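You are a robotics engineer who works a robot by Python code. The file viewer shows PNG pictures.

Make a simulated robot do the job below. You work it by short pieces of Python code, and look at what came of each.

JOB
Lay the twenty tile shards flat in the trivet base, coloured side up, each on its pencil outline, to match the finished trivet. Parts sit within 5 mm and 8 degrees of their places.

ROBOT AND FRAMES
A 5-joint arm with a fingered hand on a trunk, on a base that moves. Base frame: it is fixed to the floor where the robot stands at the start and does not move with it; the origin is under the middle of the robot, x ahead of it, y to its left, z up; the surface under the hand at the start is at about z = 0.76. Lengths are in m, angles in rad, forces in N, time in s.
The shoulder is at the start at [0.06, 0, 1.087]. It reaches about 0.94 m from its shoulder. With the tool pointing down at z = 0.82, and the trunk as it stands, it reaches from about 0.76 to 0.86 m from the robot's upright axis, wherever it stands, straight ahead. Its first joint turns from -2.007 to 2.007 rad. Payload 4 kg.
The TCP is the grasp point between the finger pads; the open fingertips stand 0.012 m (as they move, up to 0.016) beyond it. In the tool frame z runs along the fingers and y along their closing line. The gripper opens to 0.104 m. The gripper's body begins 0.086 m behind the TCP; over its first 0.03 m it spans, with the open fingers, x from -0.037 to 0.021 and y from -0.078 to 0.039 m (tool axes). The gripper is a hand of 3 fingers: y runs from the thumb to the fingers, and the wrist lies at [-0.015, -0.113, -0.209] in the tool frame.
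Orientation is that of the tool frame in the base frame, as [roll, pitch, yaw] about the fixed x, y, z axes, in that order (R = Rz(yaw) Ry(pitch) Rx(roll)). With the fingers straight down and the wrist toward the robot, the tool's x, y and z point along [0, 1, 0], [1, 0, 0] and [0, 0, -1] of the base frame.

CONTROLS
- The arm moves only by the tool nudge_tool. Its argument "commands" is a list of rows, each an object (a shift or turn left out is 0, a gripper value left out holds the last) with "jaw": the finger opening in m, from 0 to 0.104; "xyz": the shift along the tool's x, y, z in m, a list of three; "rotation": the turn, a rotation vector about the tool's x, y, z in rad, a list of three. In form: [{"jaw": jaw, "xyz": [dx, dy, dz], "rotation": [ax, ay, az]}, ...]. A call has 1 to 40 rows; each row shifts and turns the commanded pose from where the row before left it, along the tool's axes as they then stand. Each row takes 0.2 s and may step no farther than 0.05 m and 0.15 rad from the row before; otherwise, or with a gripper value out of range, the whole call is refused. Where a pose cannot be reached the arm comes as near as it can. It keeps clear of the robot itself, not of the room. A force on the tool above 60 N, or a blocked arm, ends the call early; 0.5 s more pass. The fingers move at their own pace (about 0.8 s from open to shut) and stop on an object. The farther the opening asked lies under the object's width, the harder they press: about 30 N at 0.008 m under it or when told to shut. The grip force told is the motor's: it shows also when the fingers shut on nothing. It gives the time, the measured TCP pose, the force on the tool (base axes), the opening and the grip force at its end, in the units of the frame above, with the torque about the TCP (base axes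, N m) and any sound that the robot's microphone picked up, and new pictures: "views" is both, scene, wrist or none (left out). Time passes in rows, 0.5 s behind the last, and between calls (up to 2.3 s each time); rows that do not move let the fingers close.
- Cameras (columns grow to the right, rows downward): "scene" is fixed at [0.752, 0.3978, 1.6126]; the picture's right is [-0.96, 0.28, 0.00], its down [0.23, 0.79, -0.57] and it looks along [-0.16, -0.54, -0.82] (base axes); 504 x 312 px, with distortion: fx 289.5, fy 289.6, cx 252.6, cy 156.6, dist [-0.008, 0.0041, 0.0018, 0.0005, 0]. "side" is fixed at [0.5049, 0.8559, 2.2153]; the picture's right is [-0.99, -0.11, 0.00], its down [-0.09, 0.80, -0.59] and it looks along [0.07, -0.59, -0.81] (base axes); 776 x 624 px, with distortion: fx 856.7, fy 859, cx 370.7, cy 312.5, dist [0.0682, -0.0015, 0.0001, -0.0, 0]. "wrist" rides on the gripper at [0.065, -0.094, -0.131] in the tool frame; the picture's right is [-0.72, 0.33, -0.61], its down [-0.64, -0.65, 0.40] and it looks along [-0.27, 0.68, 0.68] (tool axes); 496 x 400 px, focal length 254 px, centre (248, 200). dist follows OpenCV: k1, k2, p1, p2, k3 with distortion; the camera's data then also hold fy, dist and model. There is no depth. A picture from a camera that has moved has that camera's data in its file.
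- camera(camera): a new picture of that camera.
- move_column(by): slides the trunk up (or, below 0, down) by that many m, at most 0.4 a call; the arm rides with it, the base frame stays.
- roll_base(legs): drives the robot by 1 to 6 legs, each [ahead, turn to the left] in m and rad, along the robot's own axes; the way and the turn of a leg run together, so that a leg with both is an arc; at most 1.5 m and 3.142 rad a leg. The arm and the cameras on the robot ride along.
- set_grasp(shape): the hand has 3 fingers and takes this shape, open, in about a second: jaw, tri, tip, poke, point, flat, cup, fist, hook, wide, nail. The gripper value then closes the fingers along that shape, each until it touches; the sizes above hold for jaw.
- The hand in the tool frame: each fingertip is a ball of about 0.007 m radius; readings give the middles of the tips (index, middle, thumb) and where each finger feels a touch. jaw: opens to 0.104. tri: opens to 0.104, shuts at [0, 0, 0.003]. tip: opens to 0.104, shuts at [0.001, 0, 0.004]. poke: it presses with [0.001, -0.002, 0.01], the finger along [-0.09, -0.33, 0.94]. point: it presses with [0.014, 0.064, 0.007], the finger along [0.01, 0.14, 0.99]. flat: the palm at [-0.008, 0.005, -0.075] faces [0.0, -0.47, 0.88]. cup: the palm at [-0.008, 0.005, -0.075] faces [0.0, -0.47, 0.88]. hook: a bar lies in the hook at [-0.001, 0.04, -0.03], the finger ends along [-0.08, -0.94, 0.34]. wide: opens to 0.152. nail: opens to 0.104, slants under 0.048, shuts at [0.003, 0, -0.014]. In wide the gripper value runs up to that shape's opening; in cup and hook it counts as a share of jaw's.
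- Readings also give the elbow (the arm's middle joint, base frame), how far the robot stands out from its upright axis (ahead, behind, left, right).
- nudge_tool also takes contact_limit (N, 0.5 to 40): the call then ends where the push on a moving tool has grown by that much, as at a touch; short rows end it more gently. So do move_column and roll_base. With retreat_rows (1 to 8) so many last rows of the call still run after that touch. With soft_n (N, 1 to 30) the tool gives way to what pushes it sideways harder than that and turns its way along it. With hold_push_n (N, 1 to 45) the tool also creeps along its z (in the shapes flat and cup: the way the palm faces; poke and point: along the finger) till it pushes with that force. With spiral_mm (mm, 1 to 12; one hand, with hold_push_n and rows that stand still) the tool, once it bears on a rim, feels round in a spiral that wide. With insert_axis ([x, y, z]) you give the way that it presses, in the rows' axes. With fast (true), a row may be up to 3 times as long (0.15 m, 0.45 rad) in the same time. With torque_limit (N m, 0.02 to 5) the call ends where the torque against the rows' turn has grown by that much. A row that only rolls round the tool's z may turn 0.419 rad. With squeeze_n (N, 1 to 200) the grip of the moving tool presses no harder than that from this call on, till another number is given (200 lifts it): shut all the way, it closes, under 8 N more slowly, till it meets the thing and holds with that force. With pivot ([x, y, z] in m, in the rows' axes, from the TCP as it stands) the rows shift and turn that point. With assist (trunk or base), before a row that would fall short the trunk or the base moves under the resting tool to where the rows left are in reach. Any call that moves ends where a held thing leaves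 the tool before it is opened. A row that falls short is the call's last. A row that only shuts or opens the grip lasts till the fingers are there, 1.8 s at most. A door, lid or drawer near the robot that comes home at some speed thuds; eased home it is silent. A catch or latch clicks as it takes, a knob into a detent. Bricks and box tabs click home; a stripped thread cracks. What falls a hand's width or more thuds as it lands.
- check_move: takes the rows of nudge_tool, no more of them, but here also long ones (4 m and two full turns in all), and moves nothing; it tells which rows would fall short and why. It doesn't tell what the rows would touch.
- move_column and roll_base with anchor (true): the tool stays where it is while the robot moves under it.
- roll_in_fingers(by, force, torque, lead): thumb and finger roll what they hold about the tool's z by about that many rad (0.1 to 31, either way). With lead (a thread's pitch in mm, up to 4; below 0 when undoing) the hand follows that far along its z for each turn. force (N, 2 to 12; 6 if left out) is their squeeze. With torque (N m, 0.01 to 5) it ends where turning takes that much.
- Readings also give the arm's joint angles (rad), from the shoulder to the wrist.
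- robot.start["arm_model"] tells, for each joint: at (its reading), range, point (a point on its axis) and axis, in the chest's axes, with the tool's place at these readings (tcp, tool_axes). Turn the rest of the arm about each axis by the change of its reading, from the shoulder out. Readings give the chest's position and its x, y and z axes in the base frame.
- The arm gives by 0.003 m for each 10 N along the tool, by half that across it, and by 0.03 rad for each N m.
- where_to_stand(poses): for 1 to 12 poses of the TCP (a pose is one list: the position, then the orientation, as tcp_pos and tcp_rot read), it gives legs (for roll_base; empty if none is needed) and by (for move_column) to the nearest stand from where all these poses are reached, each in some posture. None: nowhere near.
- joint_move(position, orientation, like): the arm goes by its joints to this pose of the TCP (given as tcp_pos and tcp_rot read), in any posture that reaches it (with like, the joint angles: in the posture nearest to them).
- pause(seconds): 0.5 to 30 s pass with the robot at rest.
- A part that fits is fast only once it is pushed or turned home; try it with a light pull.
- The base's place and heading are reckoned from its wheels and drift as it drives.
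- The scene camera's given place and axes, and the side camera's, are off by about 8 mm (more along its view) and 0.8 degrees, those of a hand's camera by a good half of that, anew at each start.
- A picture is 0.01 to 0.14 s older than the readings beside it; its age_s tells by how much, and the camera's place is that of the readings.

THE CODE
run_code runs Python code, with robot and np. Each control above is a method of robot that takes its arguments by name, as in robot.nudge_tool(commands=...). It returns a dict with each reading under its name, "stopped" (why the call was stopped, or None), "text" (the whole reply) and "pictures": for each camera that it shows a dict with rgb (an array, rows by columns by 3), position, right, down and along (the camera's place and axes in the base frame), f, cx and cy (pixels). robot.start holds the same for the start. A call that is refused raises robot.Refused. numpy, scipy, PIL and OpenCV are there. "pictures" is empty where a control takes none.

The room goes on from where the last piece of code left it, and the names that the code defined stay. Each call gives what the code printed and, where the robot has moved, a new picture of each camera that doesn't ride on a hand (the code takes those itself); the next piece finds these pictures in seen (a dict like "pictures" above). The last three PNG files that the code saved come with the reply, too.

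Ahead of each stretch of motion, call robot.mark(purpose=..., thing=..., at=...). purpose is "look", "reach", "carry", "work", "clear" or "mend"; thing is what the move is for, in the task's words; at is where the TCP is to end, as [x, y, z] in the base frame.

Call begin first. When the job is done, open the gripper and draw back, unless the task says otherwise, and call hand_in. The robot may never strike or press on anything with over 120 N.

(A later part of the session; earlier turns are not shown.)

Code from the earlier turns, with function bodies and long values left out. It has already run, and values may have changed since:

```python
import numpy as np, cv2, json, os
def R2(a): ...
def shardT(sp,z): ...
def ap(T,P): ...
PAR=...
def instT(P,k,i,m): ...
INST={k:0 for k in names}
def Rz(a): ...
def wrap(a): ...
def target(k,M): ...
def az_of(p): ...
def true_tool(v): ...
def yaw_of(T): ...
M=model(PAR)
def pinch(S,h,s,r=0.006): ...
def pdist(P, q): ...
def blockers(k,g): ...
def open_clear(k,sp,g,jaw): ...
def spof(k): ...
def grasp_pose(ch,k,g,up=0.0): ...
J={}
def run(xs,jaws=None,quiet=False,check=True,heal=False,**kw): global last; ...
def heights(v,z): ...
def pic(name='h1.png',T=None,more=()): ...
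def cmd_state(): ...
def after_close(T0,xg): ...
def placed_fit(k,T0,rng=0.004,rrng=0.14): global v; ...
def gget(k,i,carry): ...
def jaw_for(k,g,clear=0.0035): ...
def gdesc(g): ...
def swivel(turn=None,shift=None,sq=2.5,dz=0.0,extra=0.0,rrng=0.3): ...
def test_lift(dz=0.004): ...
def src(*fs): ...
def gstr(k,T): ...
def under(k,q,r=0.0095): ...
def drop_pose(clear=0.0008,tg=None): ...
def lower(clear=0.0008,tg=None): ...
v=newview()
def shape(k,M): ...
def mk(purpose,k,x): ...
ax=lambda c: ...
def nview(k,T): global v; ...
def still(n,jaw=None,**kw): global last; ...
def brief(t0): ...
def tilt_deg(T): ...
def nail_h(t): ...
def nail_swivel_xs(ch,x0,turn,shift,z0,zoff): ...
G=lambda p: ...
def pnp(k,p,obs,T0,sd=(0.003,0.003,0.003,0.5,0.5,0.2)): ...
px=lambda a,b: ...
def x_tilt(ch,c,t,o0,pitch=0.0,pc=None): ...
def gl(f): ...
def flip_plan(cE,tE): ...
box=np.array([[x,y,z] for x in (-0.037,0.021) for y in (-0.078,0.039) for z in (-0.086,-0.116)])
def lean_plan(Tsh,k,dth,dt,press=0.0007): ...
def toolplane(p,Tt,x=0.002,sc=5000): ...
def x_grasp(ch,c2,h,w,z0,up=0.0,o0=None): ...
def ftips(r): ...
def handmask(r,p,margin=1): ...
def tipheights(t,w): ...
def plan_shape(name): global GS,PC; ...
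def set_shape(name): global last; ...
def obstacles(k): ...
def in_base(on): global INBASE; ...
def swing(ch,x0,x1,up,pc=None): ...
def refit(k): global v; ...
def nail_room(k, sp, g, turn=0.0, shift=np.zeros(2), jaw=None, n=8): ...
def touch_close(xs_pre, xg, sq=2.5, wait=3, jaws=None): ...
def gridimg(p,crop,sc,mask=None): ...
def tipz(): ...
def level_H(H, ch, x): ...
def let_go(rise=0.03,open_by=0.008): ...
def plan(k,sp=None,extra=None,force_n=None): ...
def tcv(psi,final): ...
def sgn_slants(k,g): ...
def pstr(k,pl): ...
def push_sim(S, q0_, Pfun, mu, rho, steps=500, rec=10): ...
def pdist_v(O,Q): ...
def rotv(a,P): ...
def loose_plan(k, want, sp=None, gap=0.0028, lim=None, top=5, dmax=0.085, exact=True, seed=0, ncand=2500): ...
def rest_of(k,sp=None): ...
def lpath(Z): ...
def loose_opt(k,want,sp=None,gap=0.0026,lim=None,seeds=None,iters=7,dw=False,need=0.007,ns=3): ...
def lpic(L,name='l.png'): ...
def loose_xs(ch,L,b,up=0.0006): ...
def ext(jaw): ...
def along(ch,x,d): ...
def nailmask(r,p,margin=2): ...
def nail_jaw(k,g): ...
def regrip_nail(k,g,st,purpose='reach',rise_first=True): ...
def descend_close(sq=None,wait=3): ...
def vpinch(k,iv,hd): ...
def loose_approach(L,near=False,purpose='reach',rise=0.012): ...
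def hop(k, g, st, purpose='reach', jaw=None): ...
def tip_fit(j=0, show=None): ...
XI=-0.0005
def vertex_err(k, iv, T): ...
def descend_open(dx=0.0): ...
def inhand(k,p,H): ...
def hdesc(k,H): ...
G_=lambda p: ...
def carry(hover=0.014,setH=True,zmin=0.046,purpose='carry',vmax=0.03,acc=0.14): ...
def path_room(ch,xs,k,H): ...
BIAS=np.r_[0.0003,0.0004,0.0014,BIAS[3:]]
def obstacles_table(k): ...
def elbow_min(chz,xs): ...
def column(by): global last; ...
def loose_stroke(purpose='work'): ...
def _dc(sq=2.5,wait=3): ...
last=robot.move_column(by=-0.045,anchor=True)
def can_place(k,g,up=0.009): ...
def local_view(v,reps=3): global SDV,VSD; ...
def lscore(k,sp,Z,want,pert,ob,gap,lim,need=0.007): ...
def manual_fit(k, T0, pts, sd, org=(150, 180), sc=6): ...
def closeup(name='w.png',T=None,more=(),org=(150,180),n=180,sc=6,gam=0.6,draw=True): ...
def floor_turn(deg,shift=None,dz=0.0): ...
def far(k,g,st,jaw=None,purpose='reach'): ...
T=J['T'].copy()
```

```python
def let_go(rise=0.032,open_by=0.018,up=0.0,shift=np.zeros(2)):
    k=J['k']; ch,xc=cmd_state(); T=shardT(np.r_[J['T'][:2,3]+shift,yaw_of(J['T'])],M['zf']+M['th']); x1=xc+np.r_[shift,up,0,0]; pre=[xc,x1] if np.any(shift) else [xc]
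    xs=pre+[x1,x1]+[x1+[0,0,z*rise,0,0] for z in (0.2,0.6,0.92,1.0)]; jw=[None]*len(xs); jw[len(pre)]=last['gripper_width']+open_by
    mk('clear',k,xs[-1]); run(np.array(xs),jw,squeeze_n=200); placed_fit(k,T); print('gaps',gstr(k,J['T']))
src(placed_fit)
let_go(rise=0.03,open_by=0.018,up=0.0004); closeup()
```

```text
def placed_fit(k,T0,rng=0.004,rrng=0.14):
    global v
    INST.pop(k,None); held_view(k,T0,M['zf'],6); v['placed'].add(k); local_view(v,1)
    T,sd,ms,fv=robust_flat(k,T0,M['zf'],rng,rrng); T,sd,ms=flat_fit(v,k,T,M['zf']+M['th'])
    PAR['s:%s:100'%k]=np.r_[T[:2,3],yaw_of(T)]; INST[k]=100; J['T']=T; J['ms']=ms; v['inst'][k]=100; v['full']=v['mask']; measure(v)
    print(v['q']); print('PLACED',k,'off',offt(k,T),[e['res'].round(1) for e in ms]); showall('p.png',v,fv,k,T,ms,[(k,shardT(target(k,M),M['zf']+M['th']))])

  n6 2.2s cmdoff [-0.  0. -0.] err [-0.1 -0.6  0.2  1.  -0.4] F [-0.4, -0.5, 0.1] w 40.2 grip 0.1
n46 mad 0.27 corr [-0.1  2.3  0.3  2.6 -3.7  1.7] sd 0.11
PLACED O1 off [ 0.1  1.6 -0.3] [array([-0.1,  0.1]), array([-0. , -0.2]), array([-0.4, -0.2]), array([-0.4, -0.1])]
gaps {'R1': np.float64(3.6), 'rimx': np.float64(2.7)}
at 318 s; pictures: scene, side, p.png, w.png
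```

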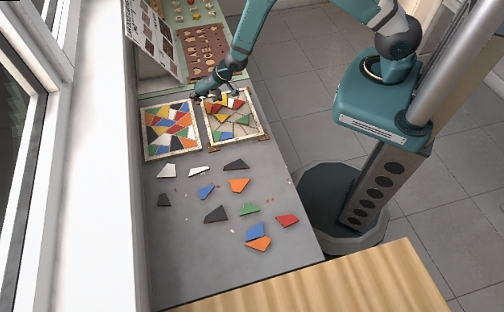

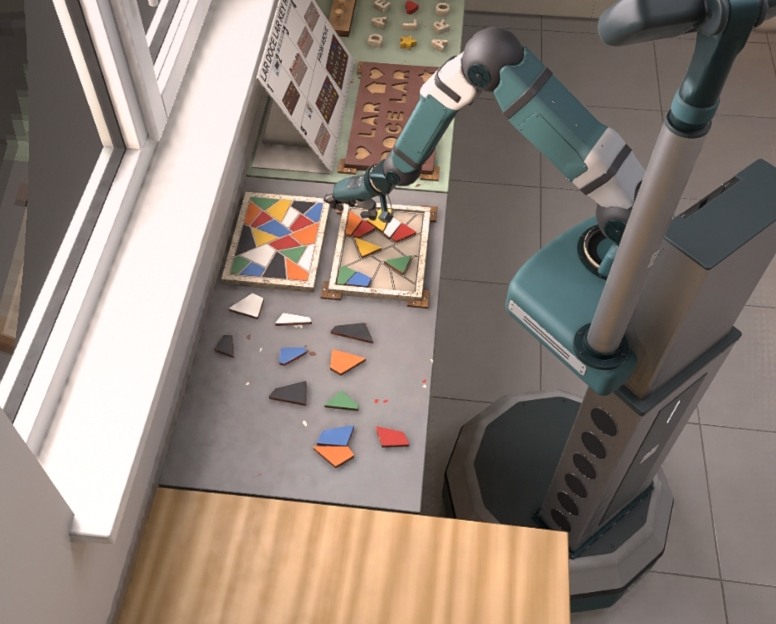

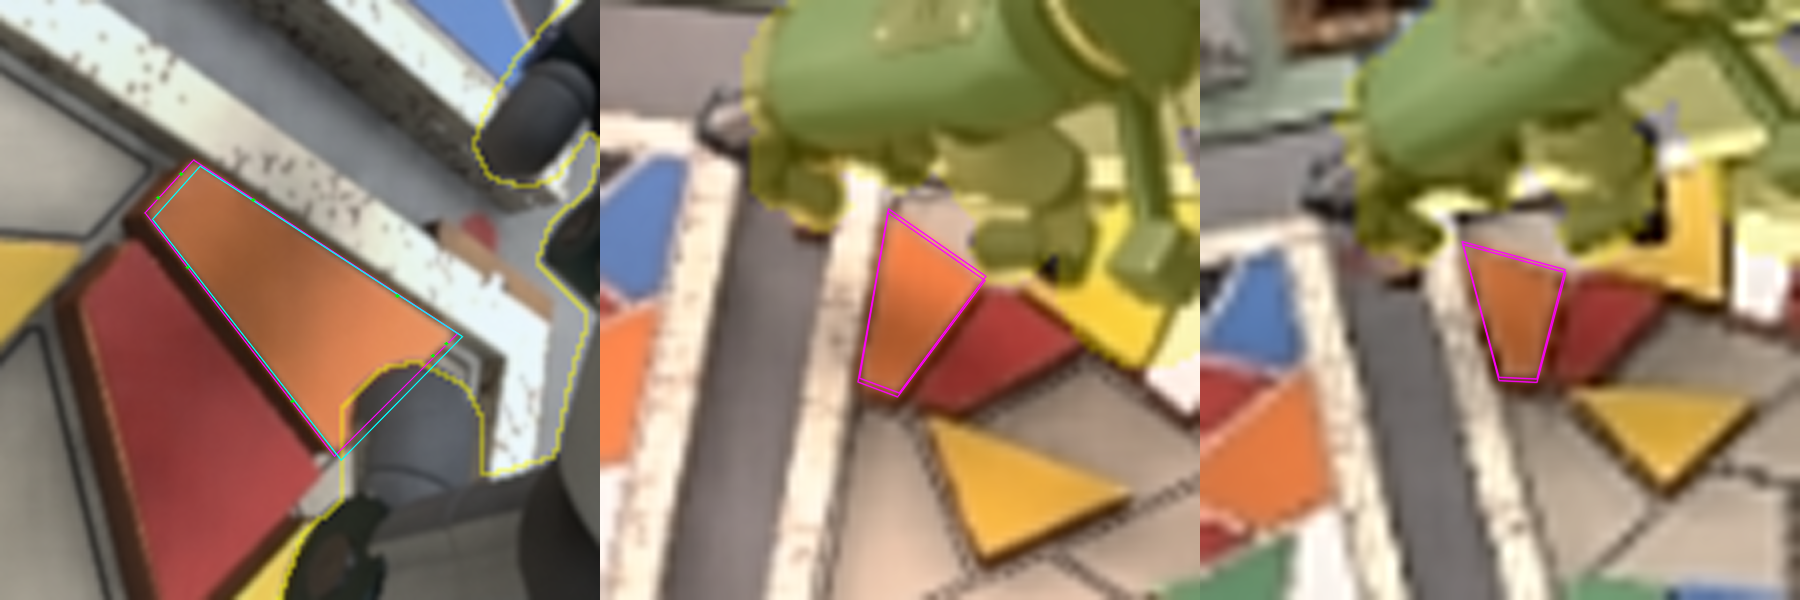

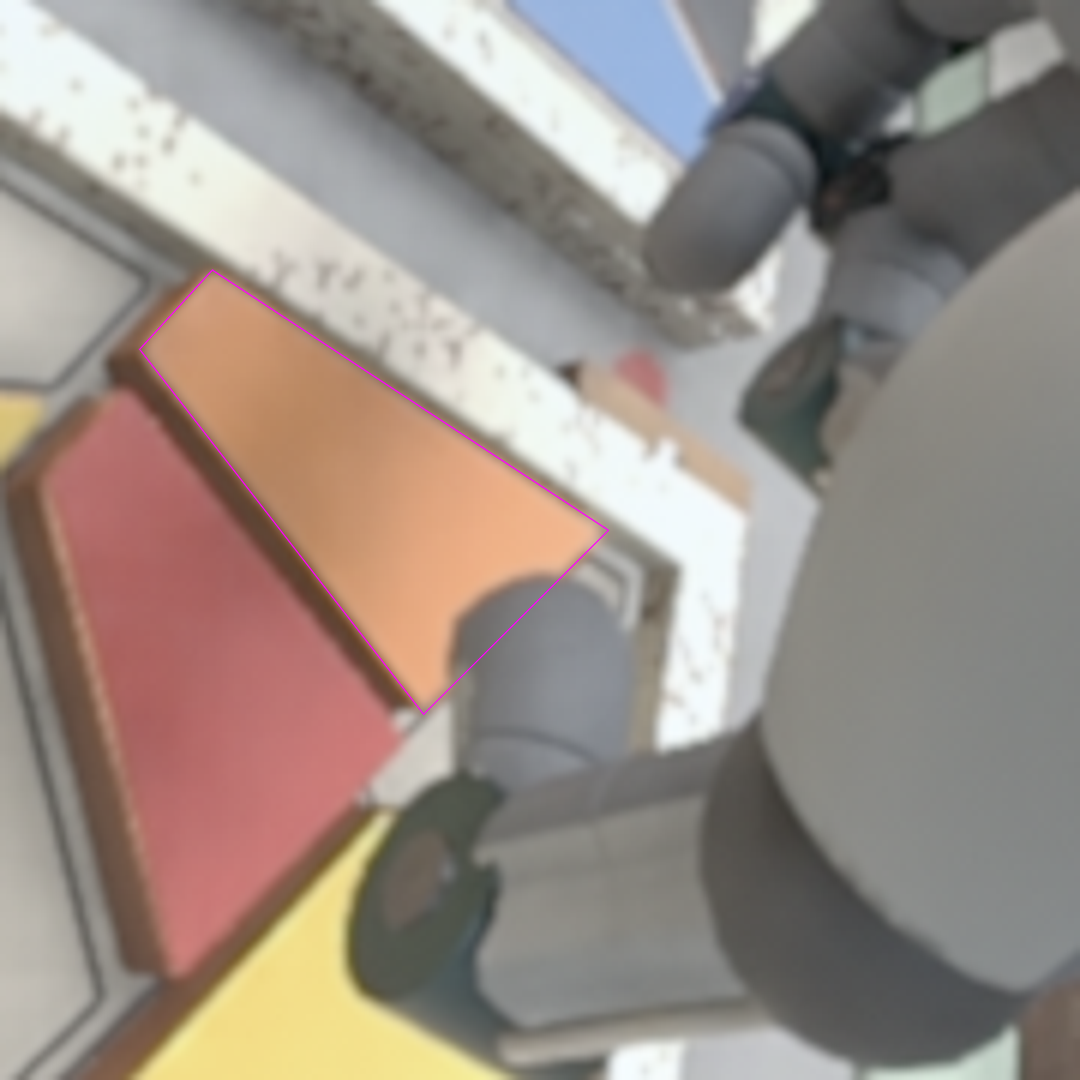

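```python
k='W1'; S=shape(k,M); print((S*1e3).round(1)); sp=spof(k); tg=target(k,M); plan_shape('tip')
g0=gget(k,331,True); print(np.degrees(g0['h']),gdesc(g0))
for iv in range(4):
    for hd in np.arange(-66,-50,2.):
        try: g=vpinch(k,iv,hd)
        except Exception as e: continue
        if g['vert'][1] and abs(g['off'])<0.005: print(iv,hd,gdesc(g),'psi pick %.0f'%np.degrees(wrap(g['h']+sp[2]-az_of(sp))),'psi place %.0f'%np.degrees(wrap(g['h']+tg[2]-az_of(tg))),blockers(k,g))
print(box); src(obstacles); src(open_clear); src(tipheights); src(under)
print([np.round(O,3).tolist() for O in obstacles(k) if len(O)==4 and np.ptp(O,axis=0).max()>0.12])
plan_shape('nail')
```

```text
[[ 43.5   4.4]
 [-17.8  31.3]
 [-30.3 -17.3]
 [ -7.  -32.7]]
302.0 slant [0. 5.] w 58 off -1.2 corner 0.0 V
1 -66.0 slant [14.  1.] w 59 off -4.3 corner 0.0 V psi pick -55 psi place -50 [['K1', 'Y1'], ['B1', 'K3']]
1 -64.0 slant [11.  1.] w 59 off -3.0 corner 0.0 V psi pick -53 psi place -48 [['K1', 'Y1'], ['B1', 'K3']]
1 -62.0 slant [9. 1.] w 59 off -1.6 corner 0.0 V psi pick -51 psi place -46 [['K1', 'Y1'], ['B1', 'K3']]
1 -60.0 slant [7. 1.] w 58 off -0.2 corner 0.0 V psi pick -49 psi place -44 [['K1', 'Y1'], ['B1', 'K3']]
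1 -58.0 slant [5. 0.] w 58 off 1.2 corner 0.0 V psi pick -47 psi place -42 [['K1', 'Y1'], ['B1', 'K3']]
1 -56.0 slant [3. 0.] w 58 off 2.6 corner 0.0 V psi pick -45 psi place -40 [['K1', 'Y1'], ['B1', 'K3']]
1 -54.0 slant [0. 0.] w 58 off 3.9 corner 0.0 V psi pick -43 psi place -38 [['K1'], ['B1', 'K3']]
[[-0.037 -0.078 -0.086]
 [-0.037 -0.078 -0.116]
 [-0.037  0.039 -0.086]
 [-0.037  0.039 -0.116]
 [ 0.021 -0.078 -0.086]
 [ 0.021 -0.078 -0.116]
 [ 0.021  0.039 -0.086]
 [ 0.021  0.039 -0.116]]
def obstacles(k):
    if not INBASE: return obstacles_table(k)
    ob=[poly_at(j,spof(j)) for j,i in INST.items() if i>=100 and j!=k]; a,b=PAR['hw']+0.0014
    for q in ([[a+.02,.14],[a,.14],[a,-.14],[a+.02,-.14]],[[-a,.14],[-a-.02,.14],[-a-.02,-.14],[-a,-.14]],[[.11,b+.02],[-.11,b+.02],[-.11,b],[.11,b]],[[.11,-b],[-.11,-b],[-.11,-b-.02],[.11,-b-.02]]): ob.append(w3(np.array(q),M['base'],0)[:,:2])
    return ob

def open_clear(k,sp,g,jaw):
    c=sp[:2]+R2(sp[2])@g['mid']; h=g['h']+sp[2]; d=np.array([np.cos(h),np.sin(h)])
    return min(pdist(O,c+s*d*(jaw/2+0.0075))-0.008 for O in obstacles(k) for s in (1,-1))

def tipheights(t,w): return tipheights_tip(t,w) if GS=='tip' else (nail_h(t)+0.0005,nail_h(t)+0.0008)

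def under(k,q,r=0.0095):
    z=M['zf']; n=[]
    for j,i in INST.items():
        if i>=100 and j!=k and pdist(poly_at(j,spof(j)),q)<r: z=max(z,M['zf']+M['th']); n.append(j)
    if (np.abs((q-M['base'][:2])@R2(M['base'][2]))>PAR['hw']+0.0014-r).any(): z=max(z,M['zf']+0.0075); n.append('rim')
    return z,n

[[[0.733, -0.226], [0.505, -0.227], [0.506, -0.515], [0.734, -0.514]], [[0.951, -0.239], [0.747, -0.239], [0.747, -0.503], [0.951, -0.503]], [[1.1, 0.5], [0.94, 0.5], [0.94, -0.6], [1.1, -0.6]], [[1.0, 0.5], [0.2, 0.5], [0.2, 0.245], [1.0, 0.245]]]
at 318 s; pictures: none, as the robot has not moved
```

```python
plan_shape('tip'); k='W1'; sp=spof(k); S=shape(k,M)
seeds=[]
for s_off in (0.0,0.008):
    g=gget(k,163,True); h=g['h']; q=pinch(S,h,g['s']-s_off*np.sign(1)); print(gdesc(q))
    c=sp[:2]+R2(sp[2])@q['mid']; d=R2(sp[2])@np.array([np.cos(h),np.sin(h)])
    seeds.append(dict(P0=np.array([c+d*(q['w']/2+0.0098),c-d*(q['w']/2+0.0102)]),cen=c+np.array([-0.12,0.0]),tr=0.17))
LGOAL=lambda E:np.maximum(0,-0.168-E[:,1])*900+np.maximum(0,E[:,0]-0.878)*600
LL=loose_opt(k,5.0,seeds=seeds,iters=8,need=0.009); LGOAL=None; lpic(LL); print(LL['z'],rest_of(k,LL['end'])); plan_shape('nail')
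```

```text
slant [-20.  20.] w 52 off 4.0 corner 12.7
slant [-20.  20.] w 47 off -4.0 corner 21.2
BEST sc 5.2 psi -20>-17 w 53+0 push [ 0. 23.] -> got 5 sd 1.0 (4..8) shift [-1. 25.] room 17.5 corner 7.6 gap 2.7
[ 8.75572068e-01 -1.91092341e-01 -3.63509459e-01  6.77277474e-02
  7.49613058e-01 -1.73091004e-01  1.02889253e-01  1.49058317e-04
  2.25841936e-02  0.00000000e+00] -0.25198151254041334
at 318 s; pictures: l.png
```

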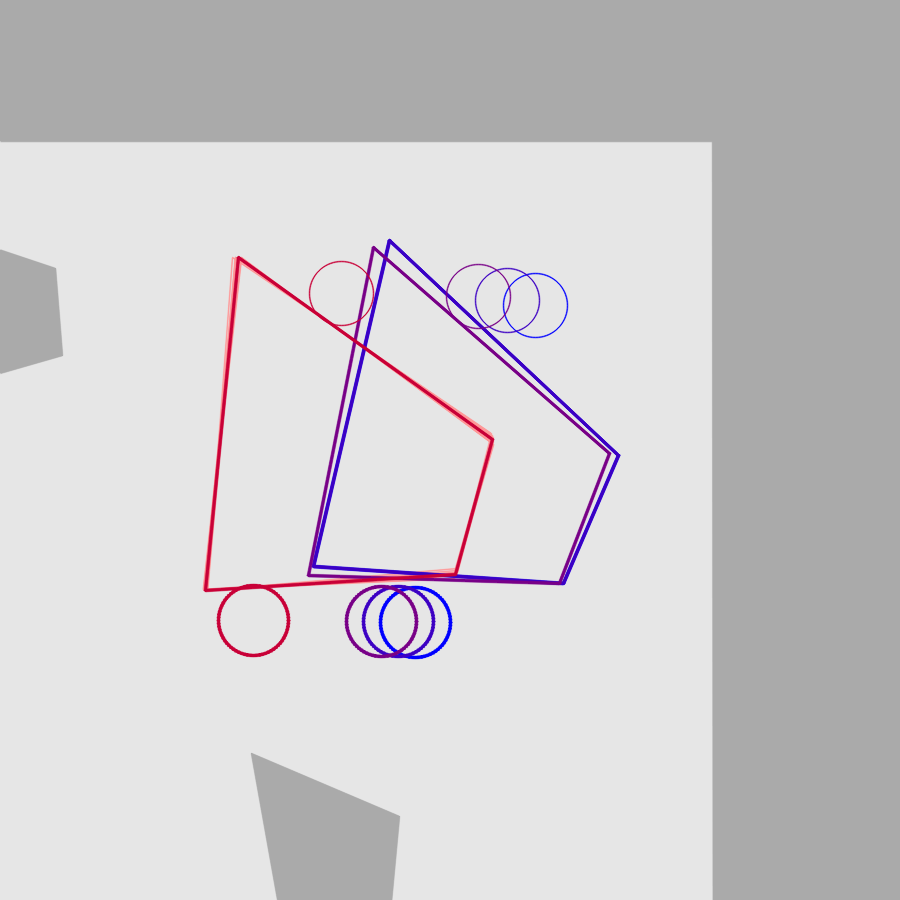

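```python
ch,x0=cmd_state(); plan_shape('tip'); xg=loose_xs(ch,LL,BIAS)[0]; plan_shape('nail'); mk('reach','W1',xg)
set_shape('tip'); loose_approach(LL); fv=pic('p.png')
```

```text
shape tip 0.9s w 95 None
  n10 3.8s cmdoff [-0.  0. -0.] err [-0.2  0.7  0.3  5.7  0.1] F [0.2, -0.7, -0.1] w 52.3 grip 0.0
n11 mad 0.35 corr [-0.4 -0.   1.1 -3.   3.7  2.6] sd 0.47 cmd-seen [ 0.4 -0.7  1.7 -6.4 -0.8] shard moved [ 0.7 -0.1 -0.2] [array([-0. , -0.1]), array([ 0.1, -0.2]), array([-0.2, -0.2])]
at 322 s; pictures: scene, side, p.png
```

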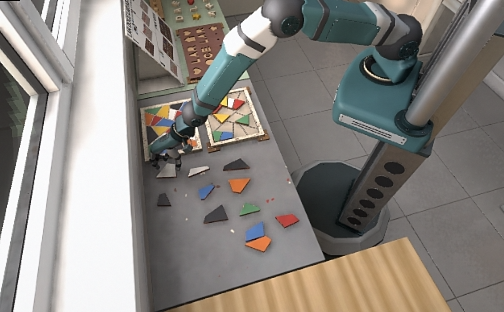

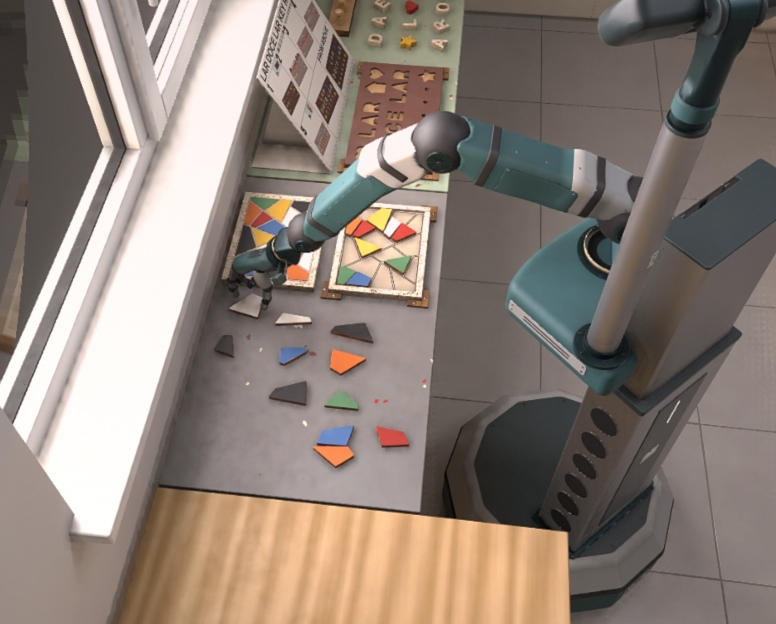

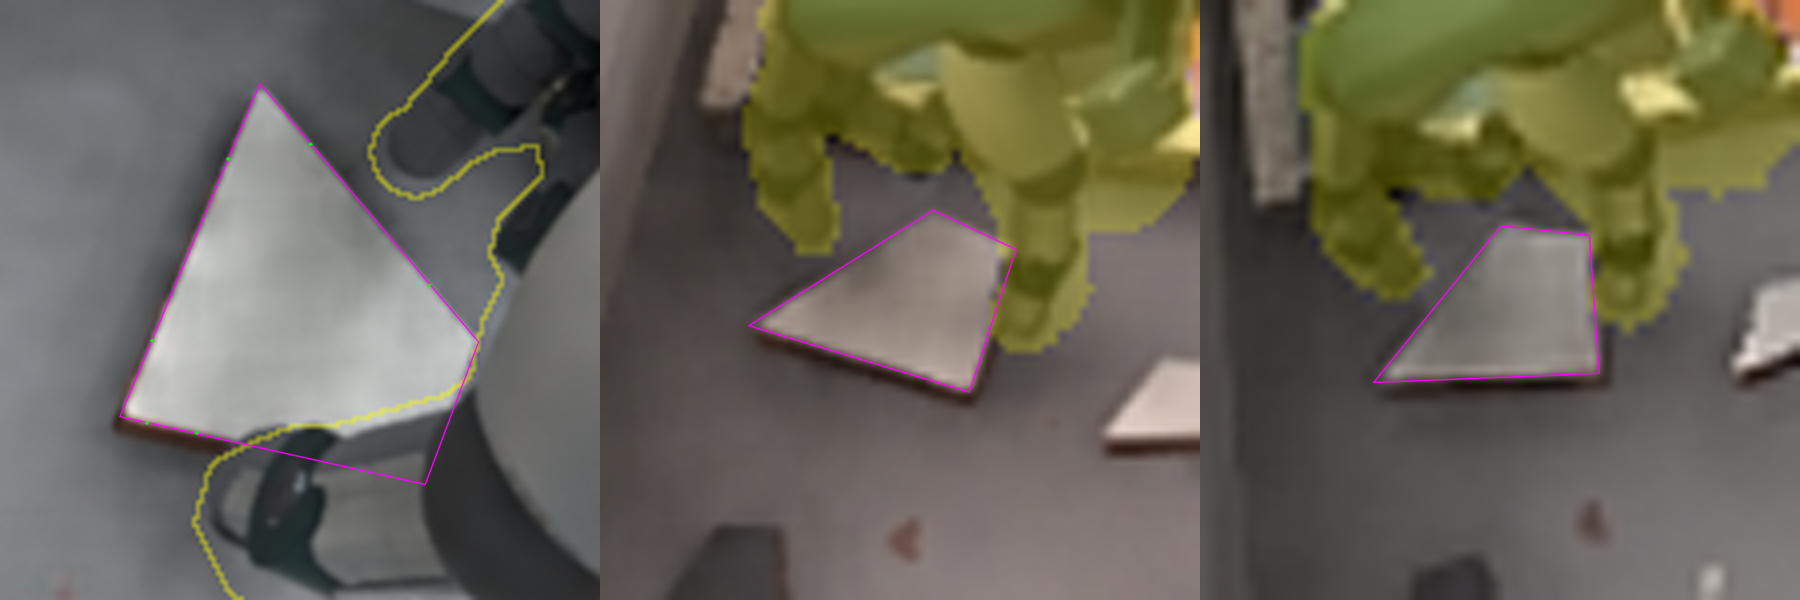

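```python
loose_stroke(); fv=pic('p.png')
```

```text
n9 2.2s cmdoff [ 0.  0. -0.] err [-0.3  0.6 -1.1  2.2  0.8] F [0.2, -1.4, 0.8] w 52.6 grip 0.1
n7 mad 0.34 corr [-0.2 -1.2  1.8 -8.2  1.2 -3.2] sd 0.44 balls [6.3 7.7] cmd-seen [ -0.2   0.2   2.4 -11.9   4.5]
expect xy [ 877.6 -161.3] top 8.0 yaw 18.0 tilt(0.0,0.0)
found  xy [ 878.7 -160.5] top 8.0 yaw 16.9 tilt(0.0,-0.0) [array([-0. , -0.1]), array([-0.1, -0.4]), array([-0.8, -0.5])]
rest 0.9
at 324 s; pictures: scene, side, p.png
```

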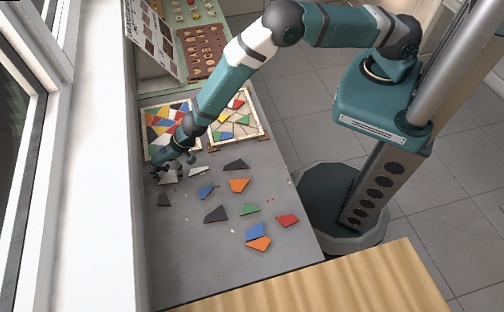

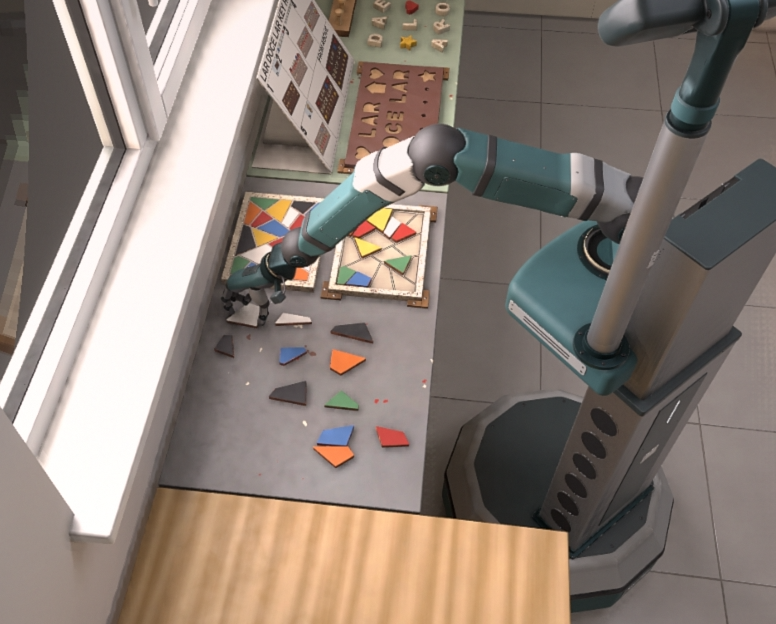

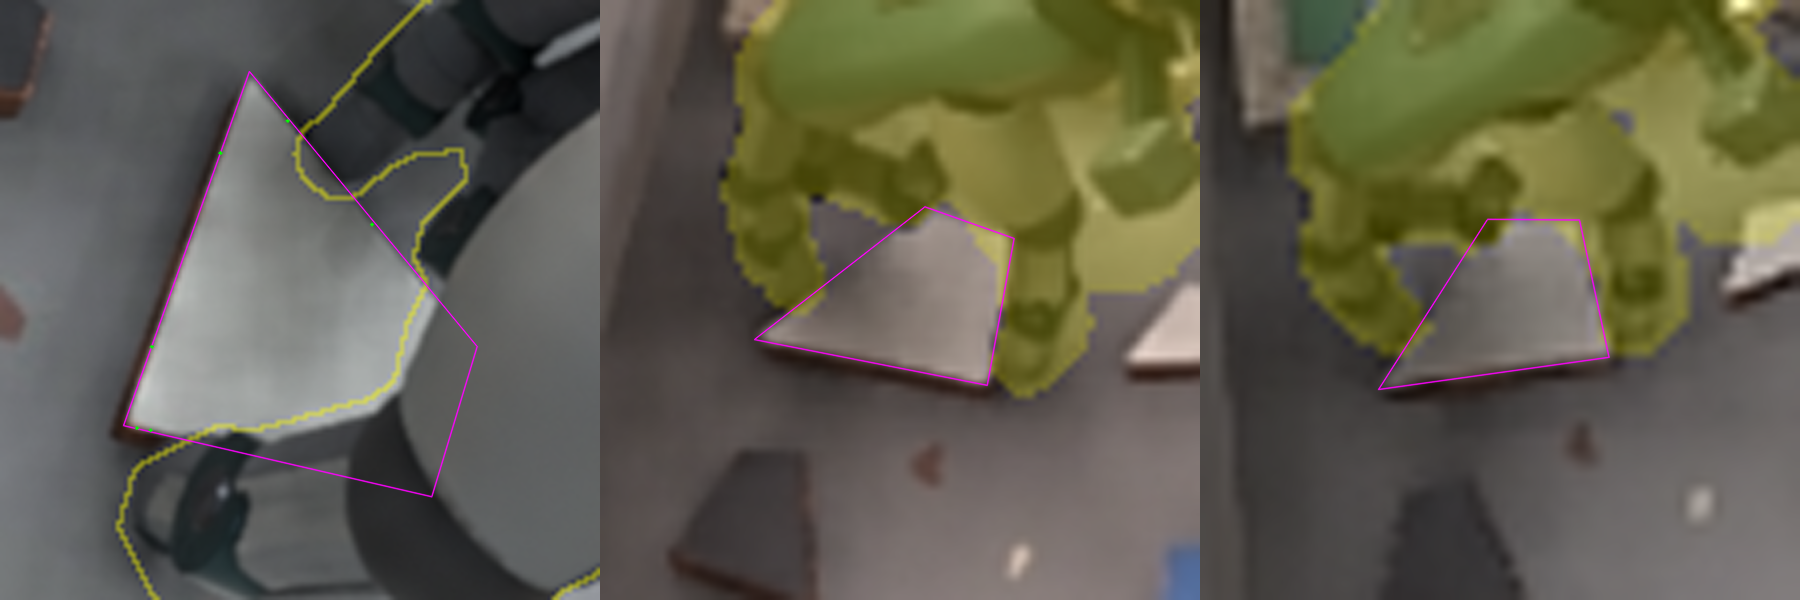

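```python
def hop(k,g,st,purpose='reach',jaw=None,open_first=False):
    # from beside the shard (fingers loose) to just above a pinch
    jaw=jaw_for(k,g) if jaw is None else jaw; ch,x0=cmd_state(); xg=grasp_pose(ch,k,g)+BIAS; x1=xg+[0,0,0.012,0,0]; xa=x0+[0,0,0.012,0,0]; sp=spof(k)
    print('hop',gdesc(g),'jaw %.0f'%(jaw*1e3),'psi %.0f'%np.degrees(wrap(g['h']+sp[2]-az_of(sp))),'room %.1f'%(open_clear(k,sp,g,jaw)*1e3))
    xs=np.array([x0]+([x0*0.9+xa*0.1] if open_first else [])+[x0*0.6+xa*0.4]+list(swing(ch,xa,x1,0.002))); jw=[None]*len(xs); jw[1 if open_first else 2]=jaw; mk(purpose,k,xg); run(xs,jw,heal=True,squeeze_n=200); J.clear(); J.update(k=k,st=st,g=g,jaw=jaw); refit(k)
def vertex_err_t(k,iv,T):
    Tt=true_tool(v); tips=ftips(last); a,b=ap(Tt,[tips[0]+[XI,0,0],tips[2]]); d=(a-b)[:2]/np.linalg.norm((a-b)[:2]); n=np.array([-d[1],d[0]]); V=ap(T,shape(k,M))[iv,:2]
    P=ap(T,shape(k,M))[:,:2]; print('corner off thumb line %.2f'%((V-b[:2])@n*1e3),'gaps %.1f %.1f'%((pdist(P,a[:2])-0.0063)*1e3,(pdist(P,b[:2])-0.007)*1e3),'balls',heights(v,M['zt'])); return (V-b[:2])@n,n
g=vpinch('W1',1,-58.5)
hop('W1',g,dict(a=0,b=0,final=True),jaw=g['w']+0.0045,open_first=True); fv=pic('p.png')
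```

```text
hop slant [5. 0.] w 58 off 0.8 corner 0.0 V jaw 63 psi -43 room 24.4
  n9 2.2s cmdoff [-0. -0.  0.] err [-0.2 -0.   0.1  0.8 -2.6] F [0.4, 0.3, 0.9] w 61.8 grip 0.1
n8 mad 0.51 corr [ -1.6  -0.8   1.6 -10.5   8.6  -5.9] sd 0.45 cmd-seen [ -0.4  -1.5   1.1 -14.2   5.2] shard moved [-0.2 -0.   0.1] [array([-0.,  0.]), array([ 0., -0.])]
at 327 s; pictures: scene, side, p.png
```

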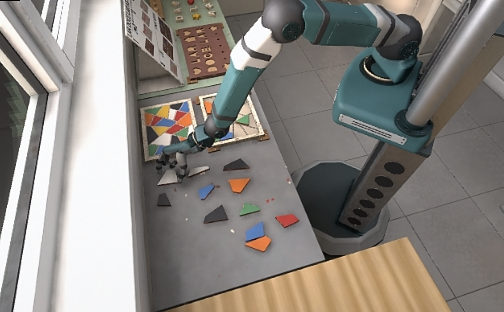

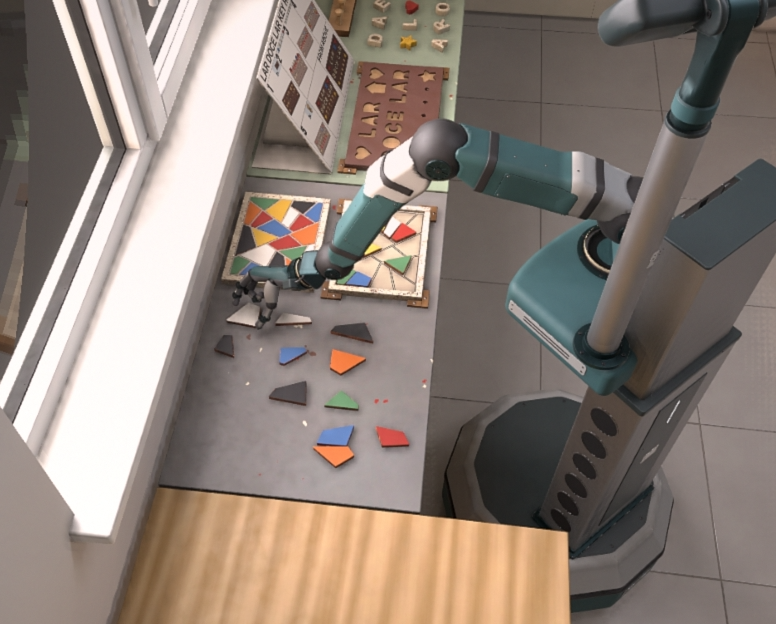

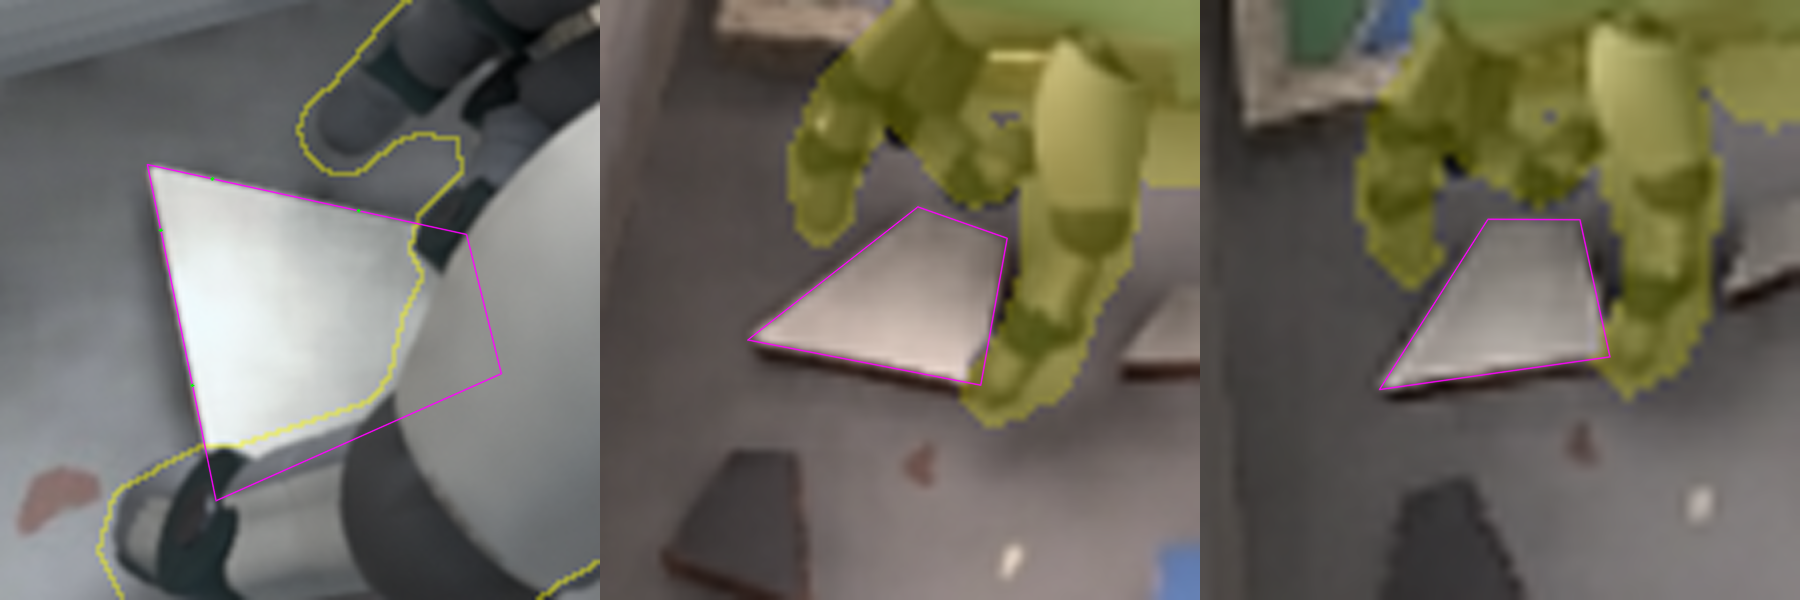

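```python
descend_open(0.0); e,n_=vertex_err_t('W1',1,J['T']); fv=pic('p.png'); print(n_,last['fingertips'])
```

```text
n6 1.9s cmdoff [-0. -0.  0.] err [ 0.2  0.8  1.3 -2.8  2.8] F [-0.2, 0.7, -0.5] w 63.5 grip 0.0
   >> touch: [-, -, [-0.0052, -0.0427, 0.0107]]
   >> stopped in row 6: the force on the tool changed by as much as was asked; the commanded pose now lies on the row's line, as far along as the tool got
cmd-plan [ 0.   0.  -1.2  0.4  0.1]
n7 mad 0.20 corr [-0.7  0.  -0.2  0.9  0.8 -0.9] sd 0.57 cmd-seen [ 0.3 -1.4  0.8  2.9  0.3] shard moved [-0.6 -0.2 -0. ] [array([ 0.1, -0. ]), array([-0.1,  0.2])]
corner off thumb line -0.46 gaps 3.0 3.6 balls [7.2 7.8]
[0.65896339 0.75217502] [[0.0001, 0.0376, 0.0038], [-0.0087, -0.0034, -0.0473], [-0.0008, -0.0393, 0.0035]]
at 329 s; pictures: scene, side, p.png
```

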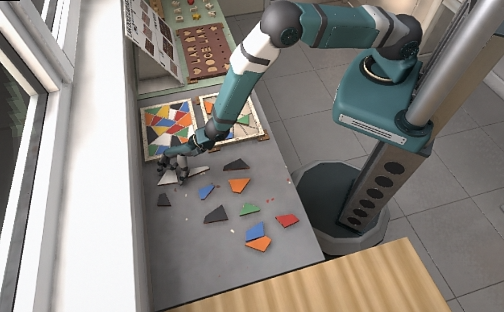

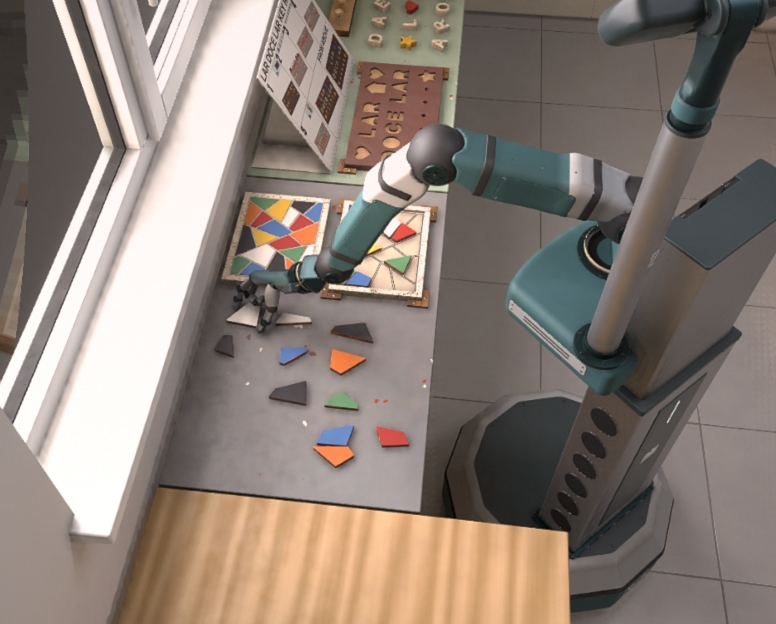

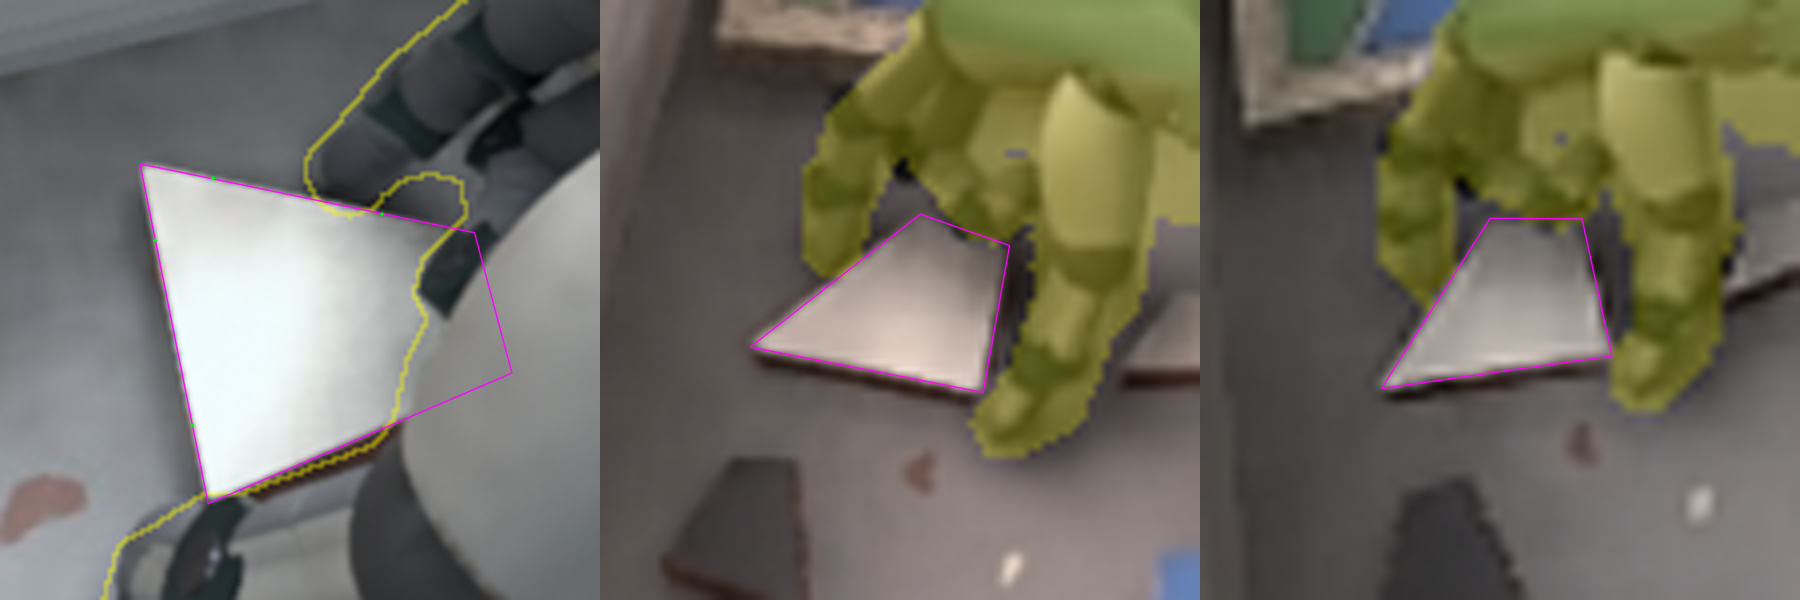

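```python
ch,xc=cmd_state(); x1=xc.copy(); run(np.array([xc,x1,x1,x1]),[None,0.0,None,None],squeeze_n=2.5)
after_close(instT(PAR,'W1',INST['W1'],M),x1); e,n_=vertex_err_t('W1',1,J['T']); fv=pic('p.png'); print(last['fingertips'])
```

```text
n3 1.3s cmdoff [-0. -0.  0.] err [ 0.1  0.7  0.6 -3.1  2.7] F [0.1, 1.1, 1.5] w 55.1 grip 2.4
   >> mean force: [0.11, 0.42, 0.95]
   >> touch: [[-0.0004, 0.0285, 0.0043], -, [-0.0006, -0.032, 0.0055]]
n7 mad 0.17 corr [-0.7 -0.2 -0.1  0.6  0.8 -0.7] sd 0.57 cmd-plan [ 0.  -0.2  0.1  0.3 -0.4] cmd-seen [ 0.4 -1.6  0.8  3.  -0.1] balls [7.2 7.8]
was xy [ 877.9 -160.7] top 8.0 yaw 17.0 tilt(0.0,0.0)
now xy [ 877.6 -160.5] top 8.0 yaw 16.9 tilt(-0.0,-0.0) [array([ 0.1, -0.1]), array([-0.2,  0.2])] slant [ 4. -7.] off 1.4 w 58.1 V
corner off thumb line -0.40 gaps -0.7 0.4 balls [7.2 7.8]
[[-0.0002, 0.0331, 0.0042], [-0.0085, -0.0044, -0.0508], [0.0004, -0.0363, 0.0024]]
at 330 s; pictures: scene, side, p.png
```

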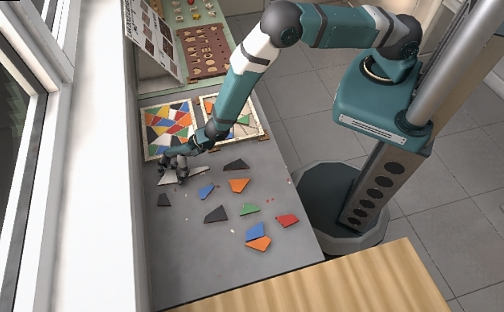

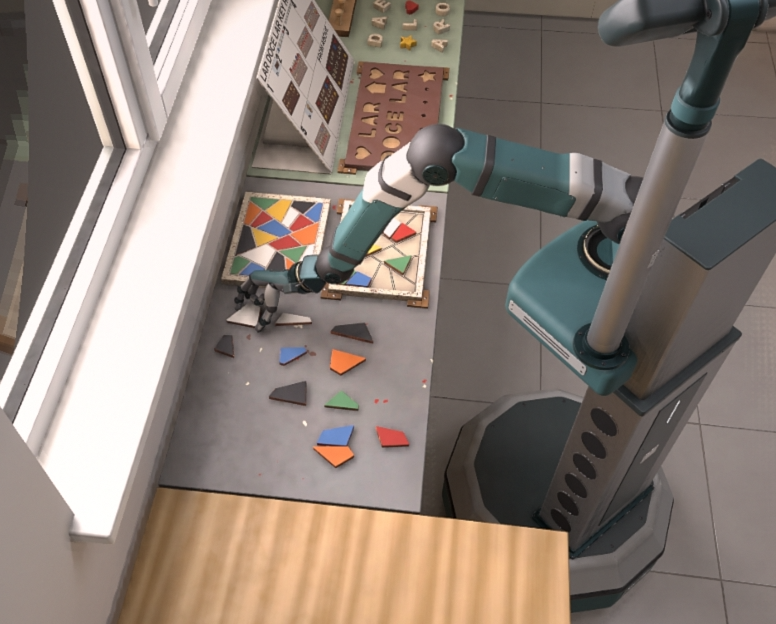

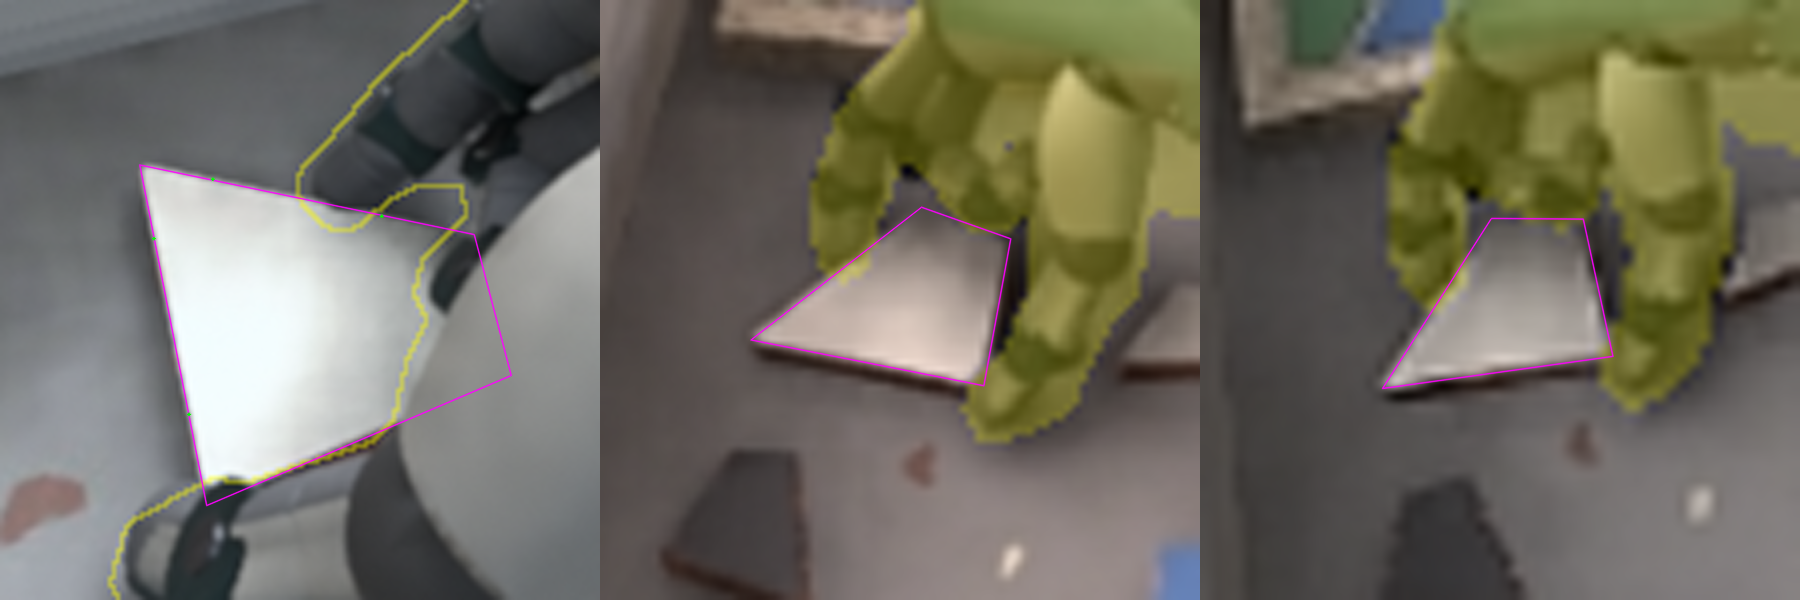

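```python
test_lift(); fv=pic('p.png'); print(last['fingertips'])
```

```text
n2 0.7s cmdoff [ 0.  0. -0.] err [-0.7 -0.3 -0.1 -2.1 -0.3] F [0.4, 0.3, 0.0] w 55.0 grip 2.9
   >> touch: [[-0.0004, 0.027, 0.0039], -, [0.0004, -0.0295, 0.0039]]
rigid xy [ 878.5 -160.8] top 11.0 yaw 16.8 tilt(0.9,0.3)
fit   xy [ 878.3 -160.8] top 10.9 yaw 16.7 tilt(-0.2,-1.1) [array([ 0., -0.]), array([-0., -0.])] low 2.2
off target [230.2 154.2  16.7]
slant [ 4. -8.] off 1.5 w 58.1 V
[[-0.0002, 0.0331, 0.0042], [-0.0084, -0.004, -0.0523], [-0.0006, -0.0364, 0.0026]]
at 331 s; pictures: scene, side, p.png
```

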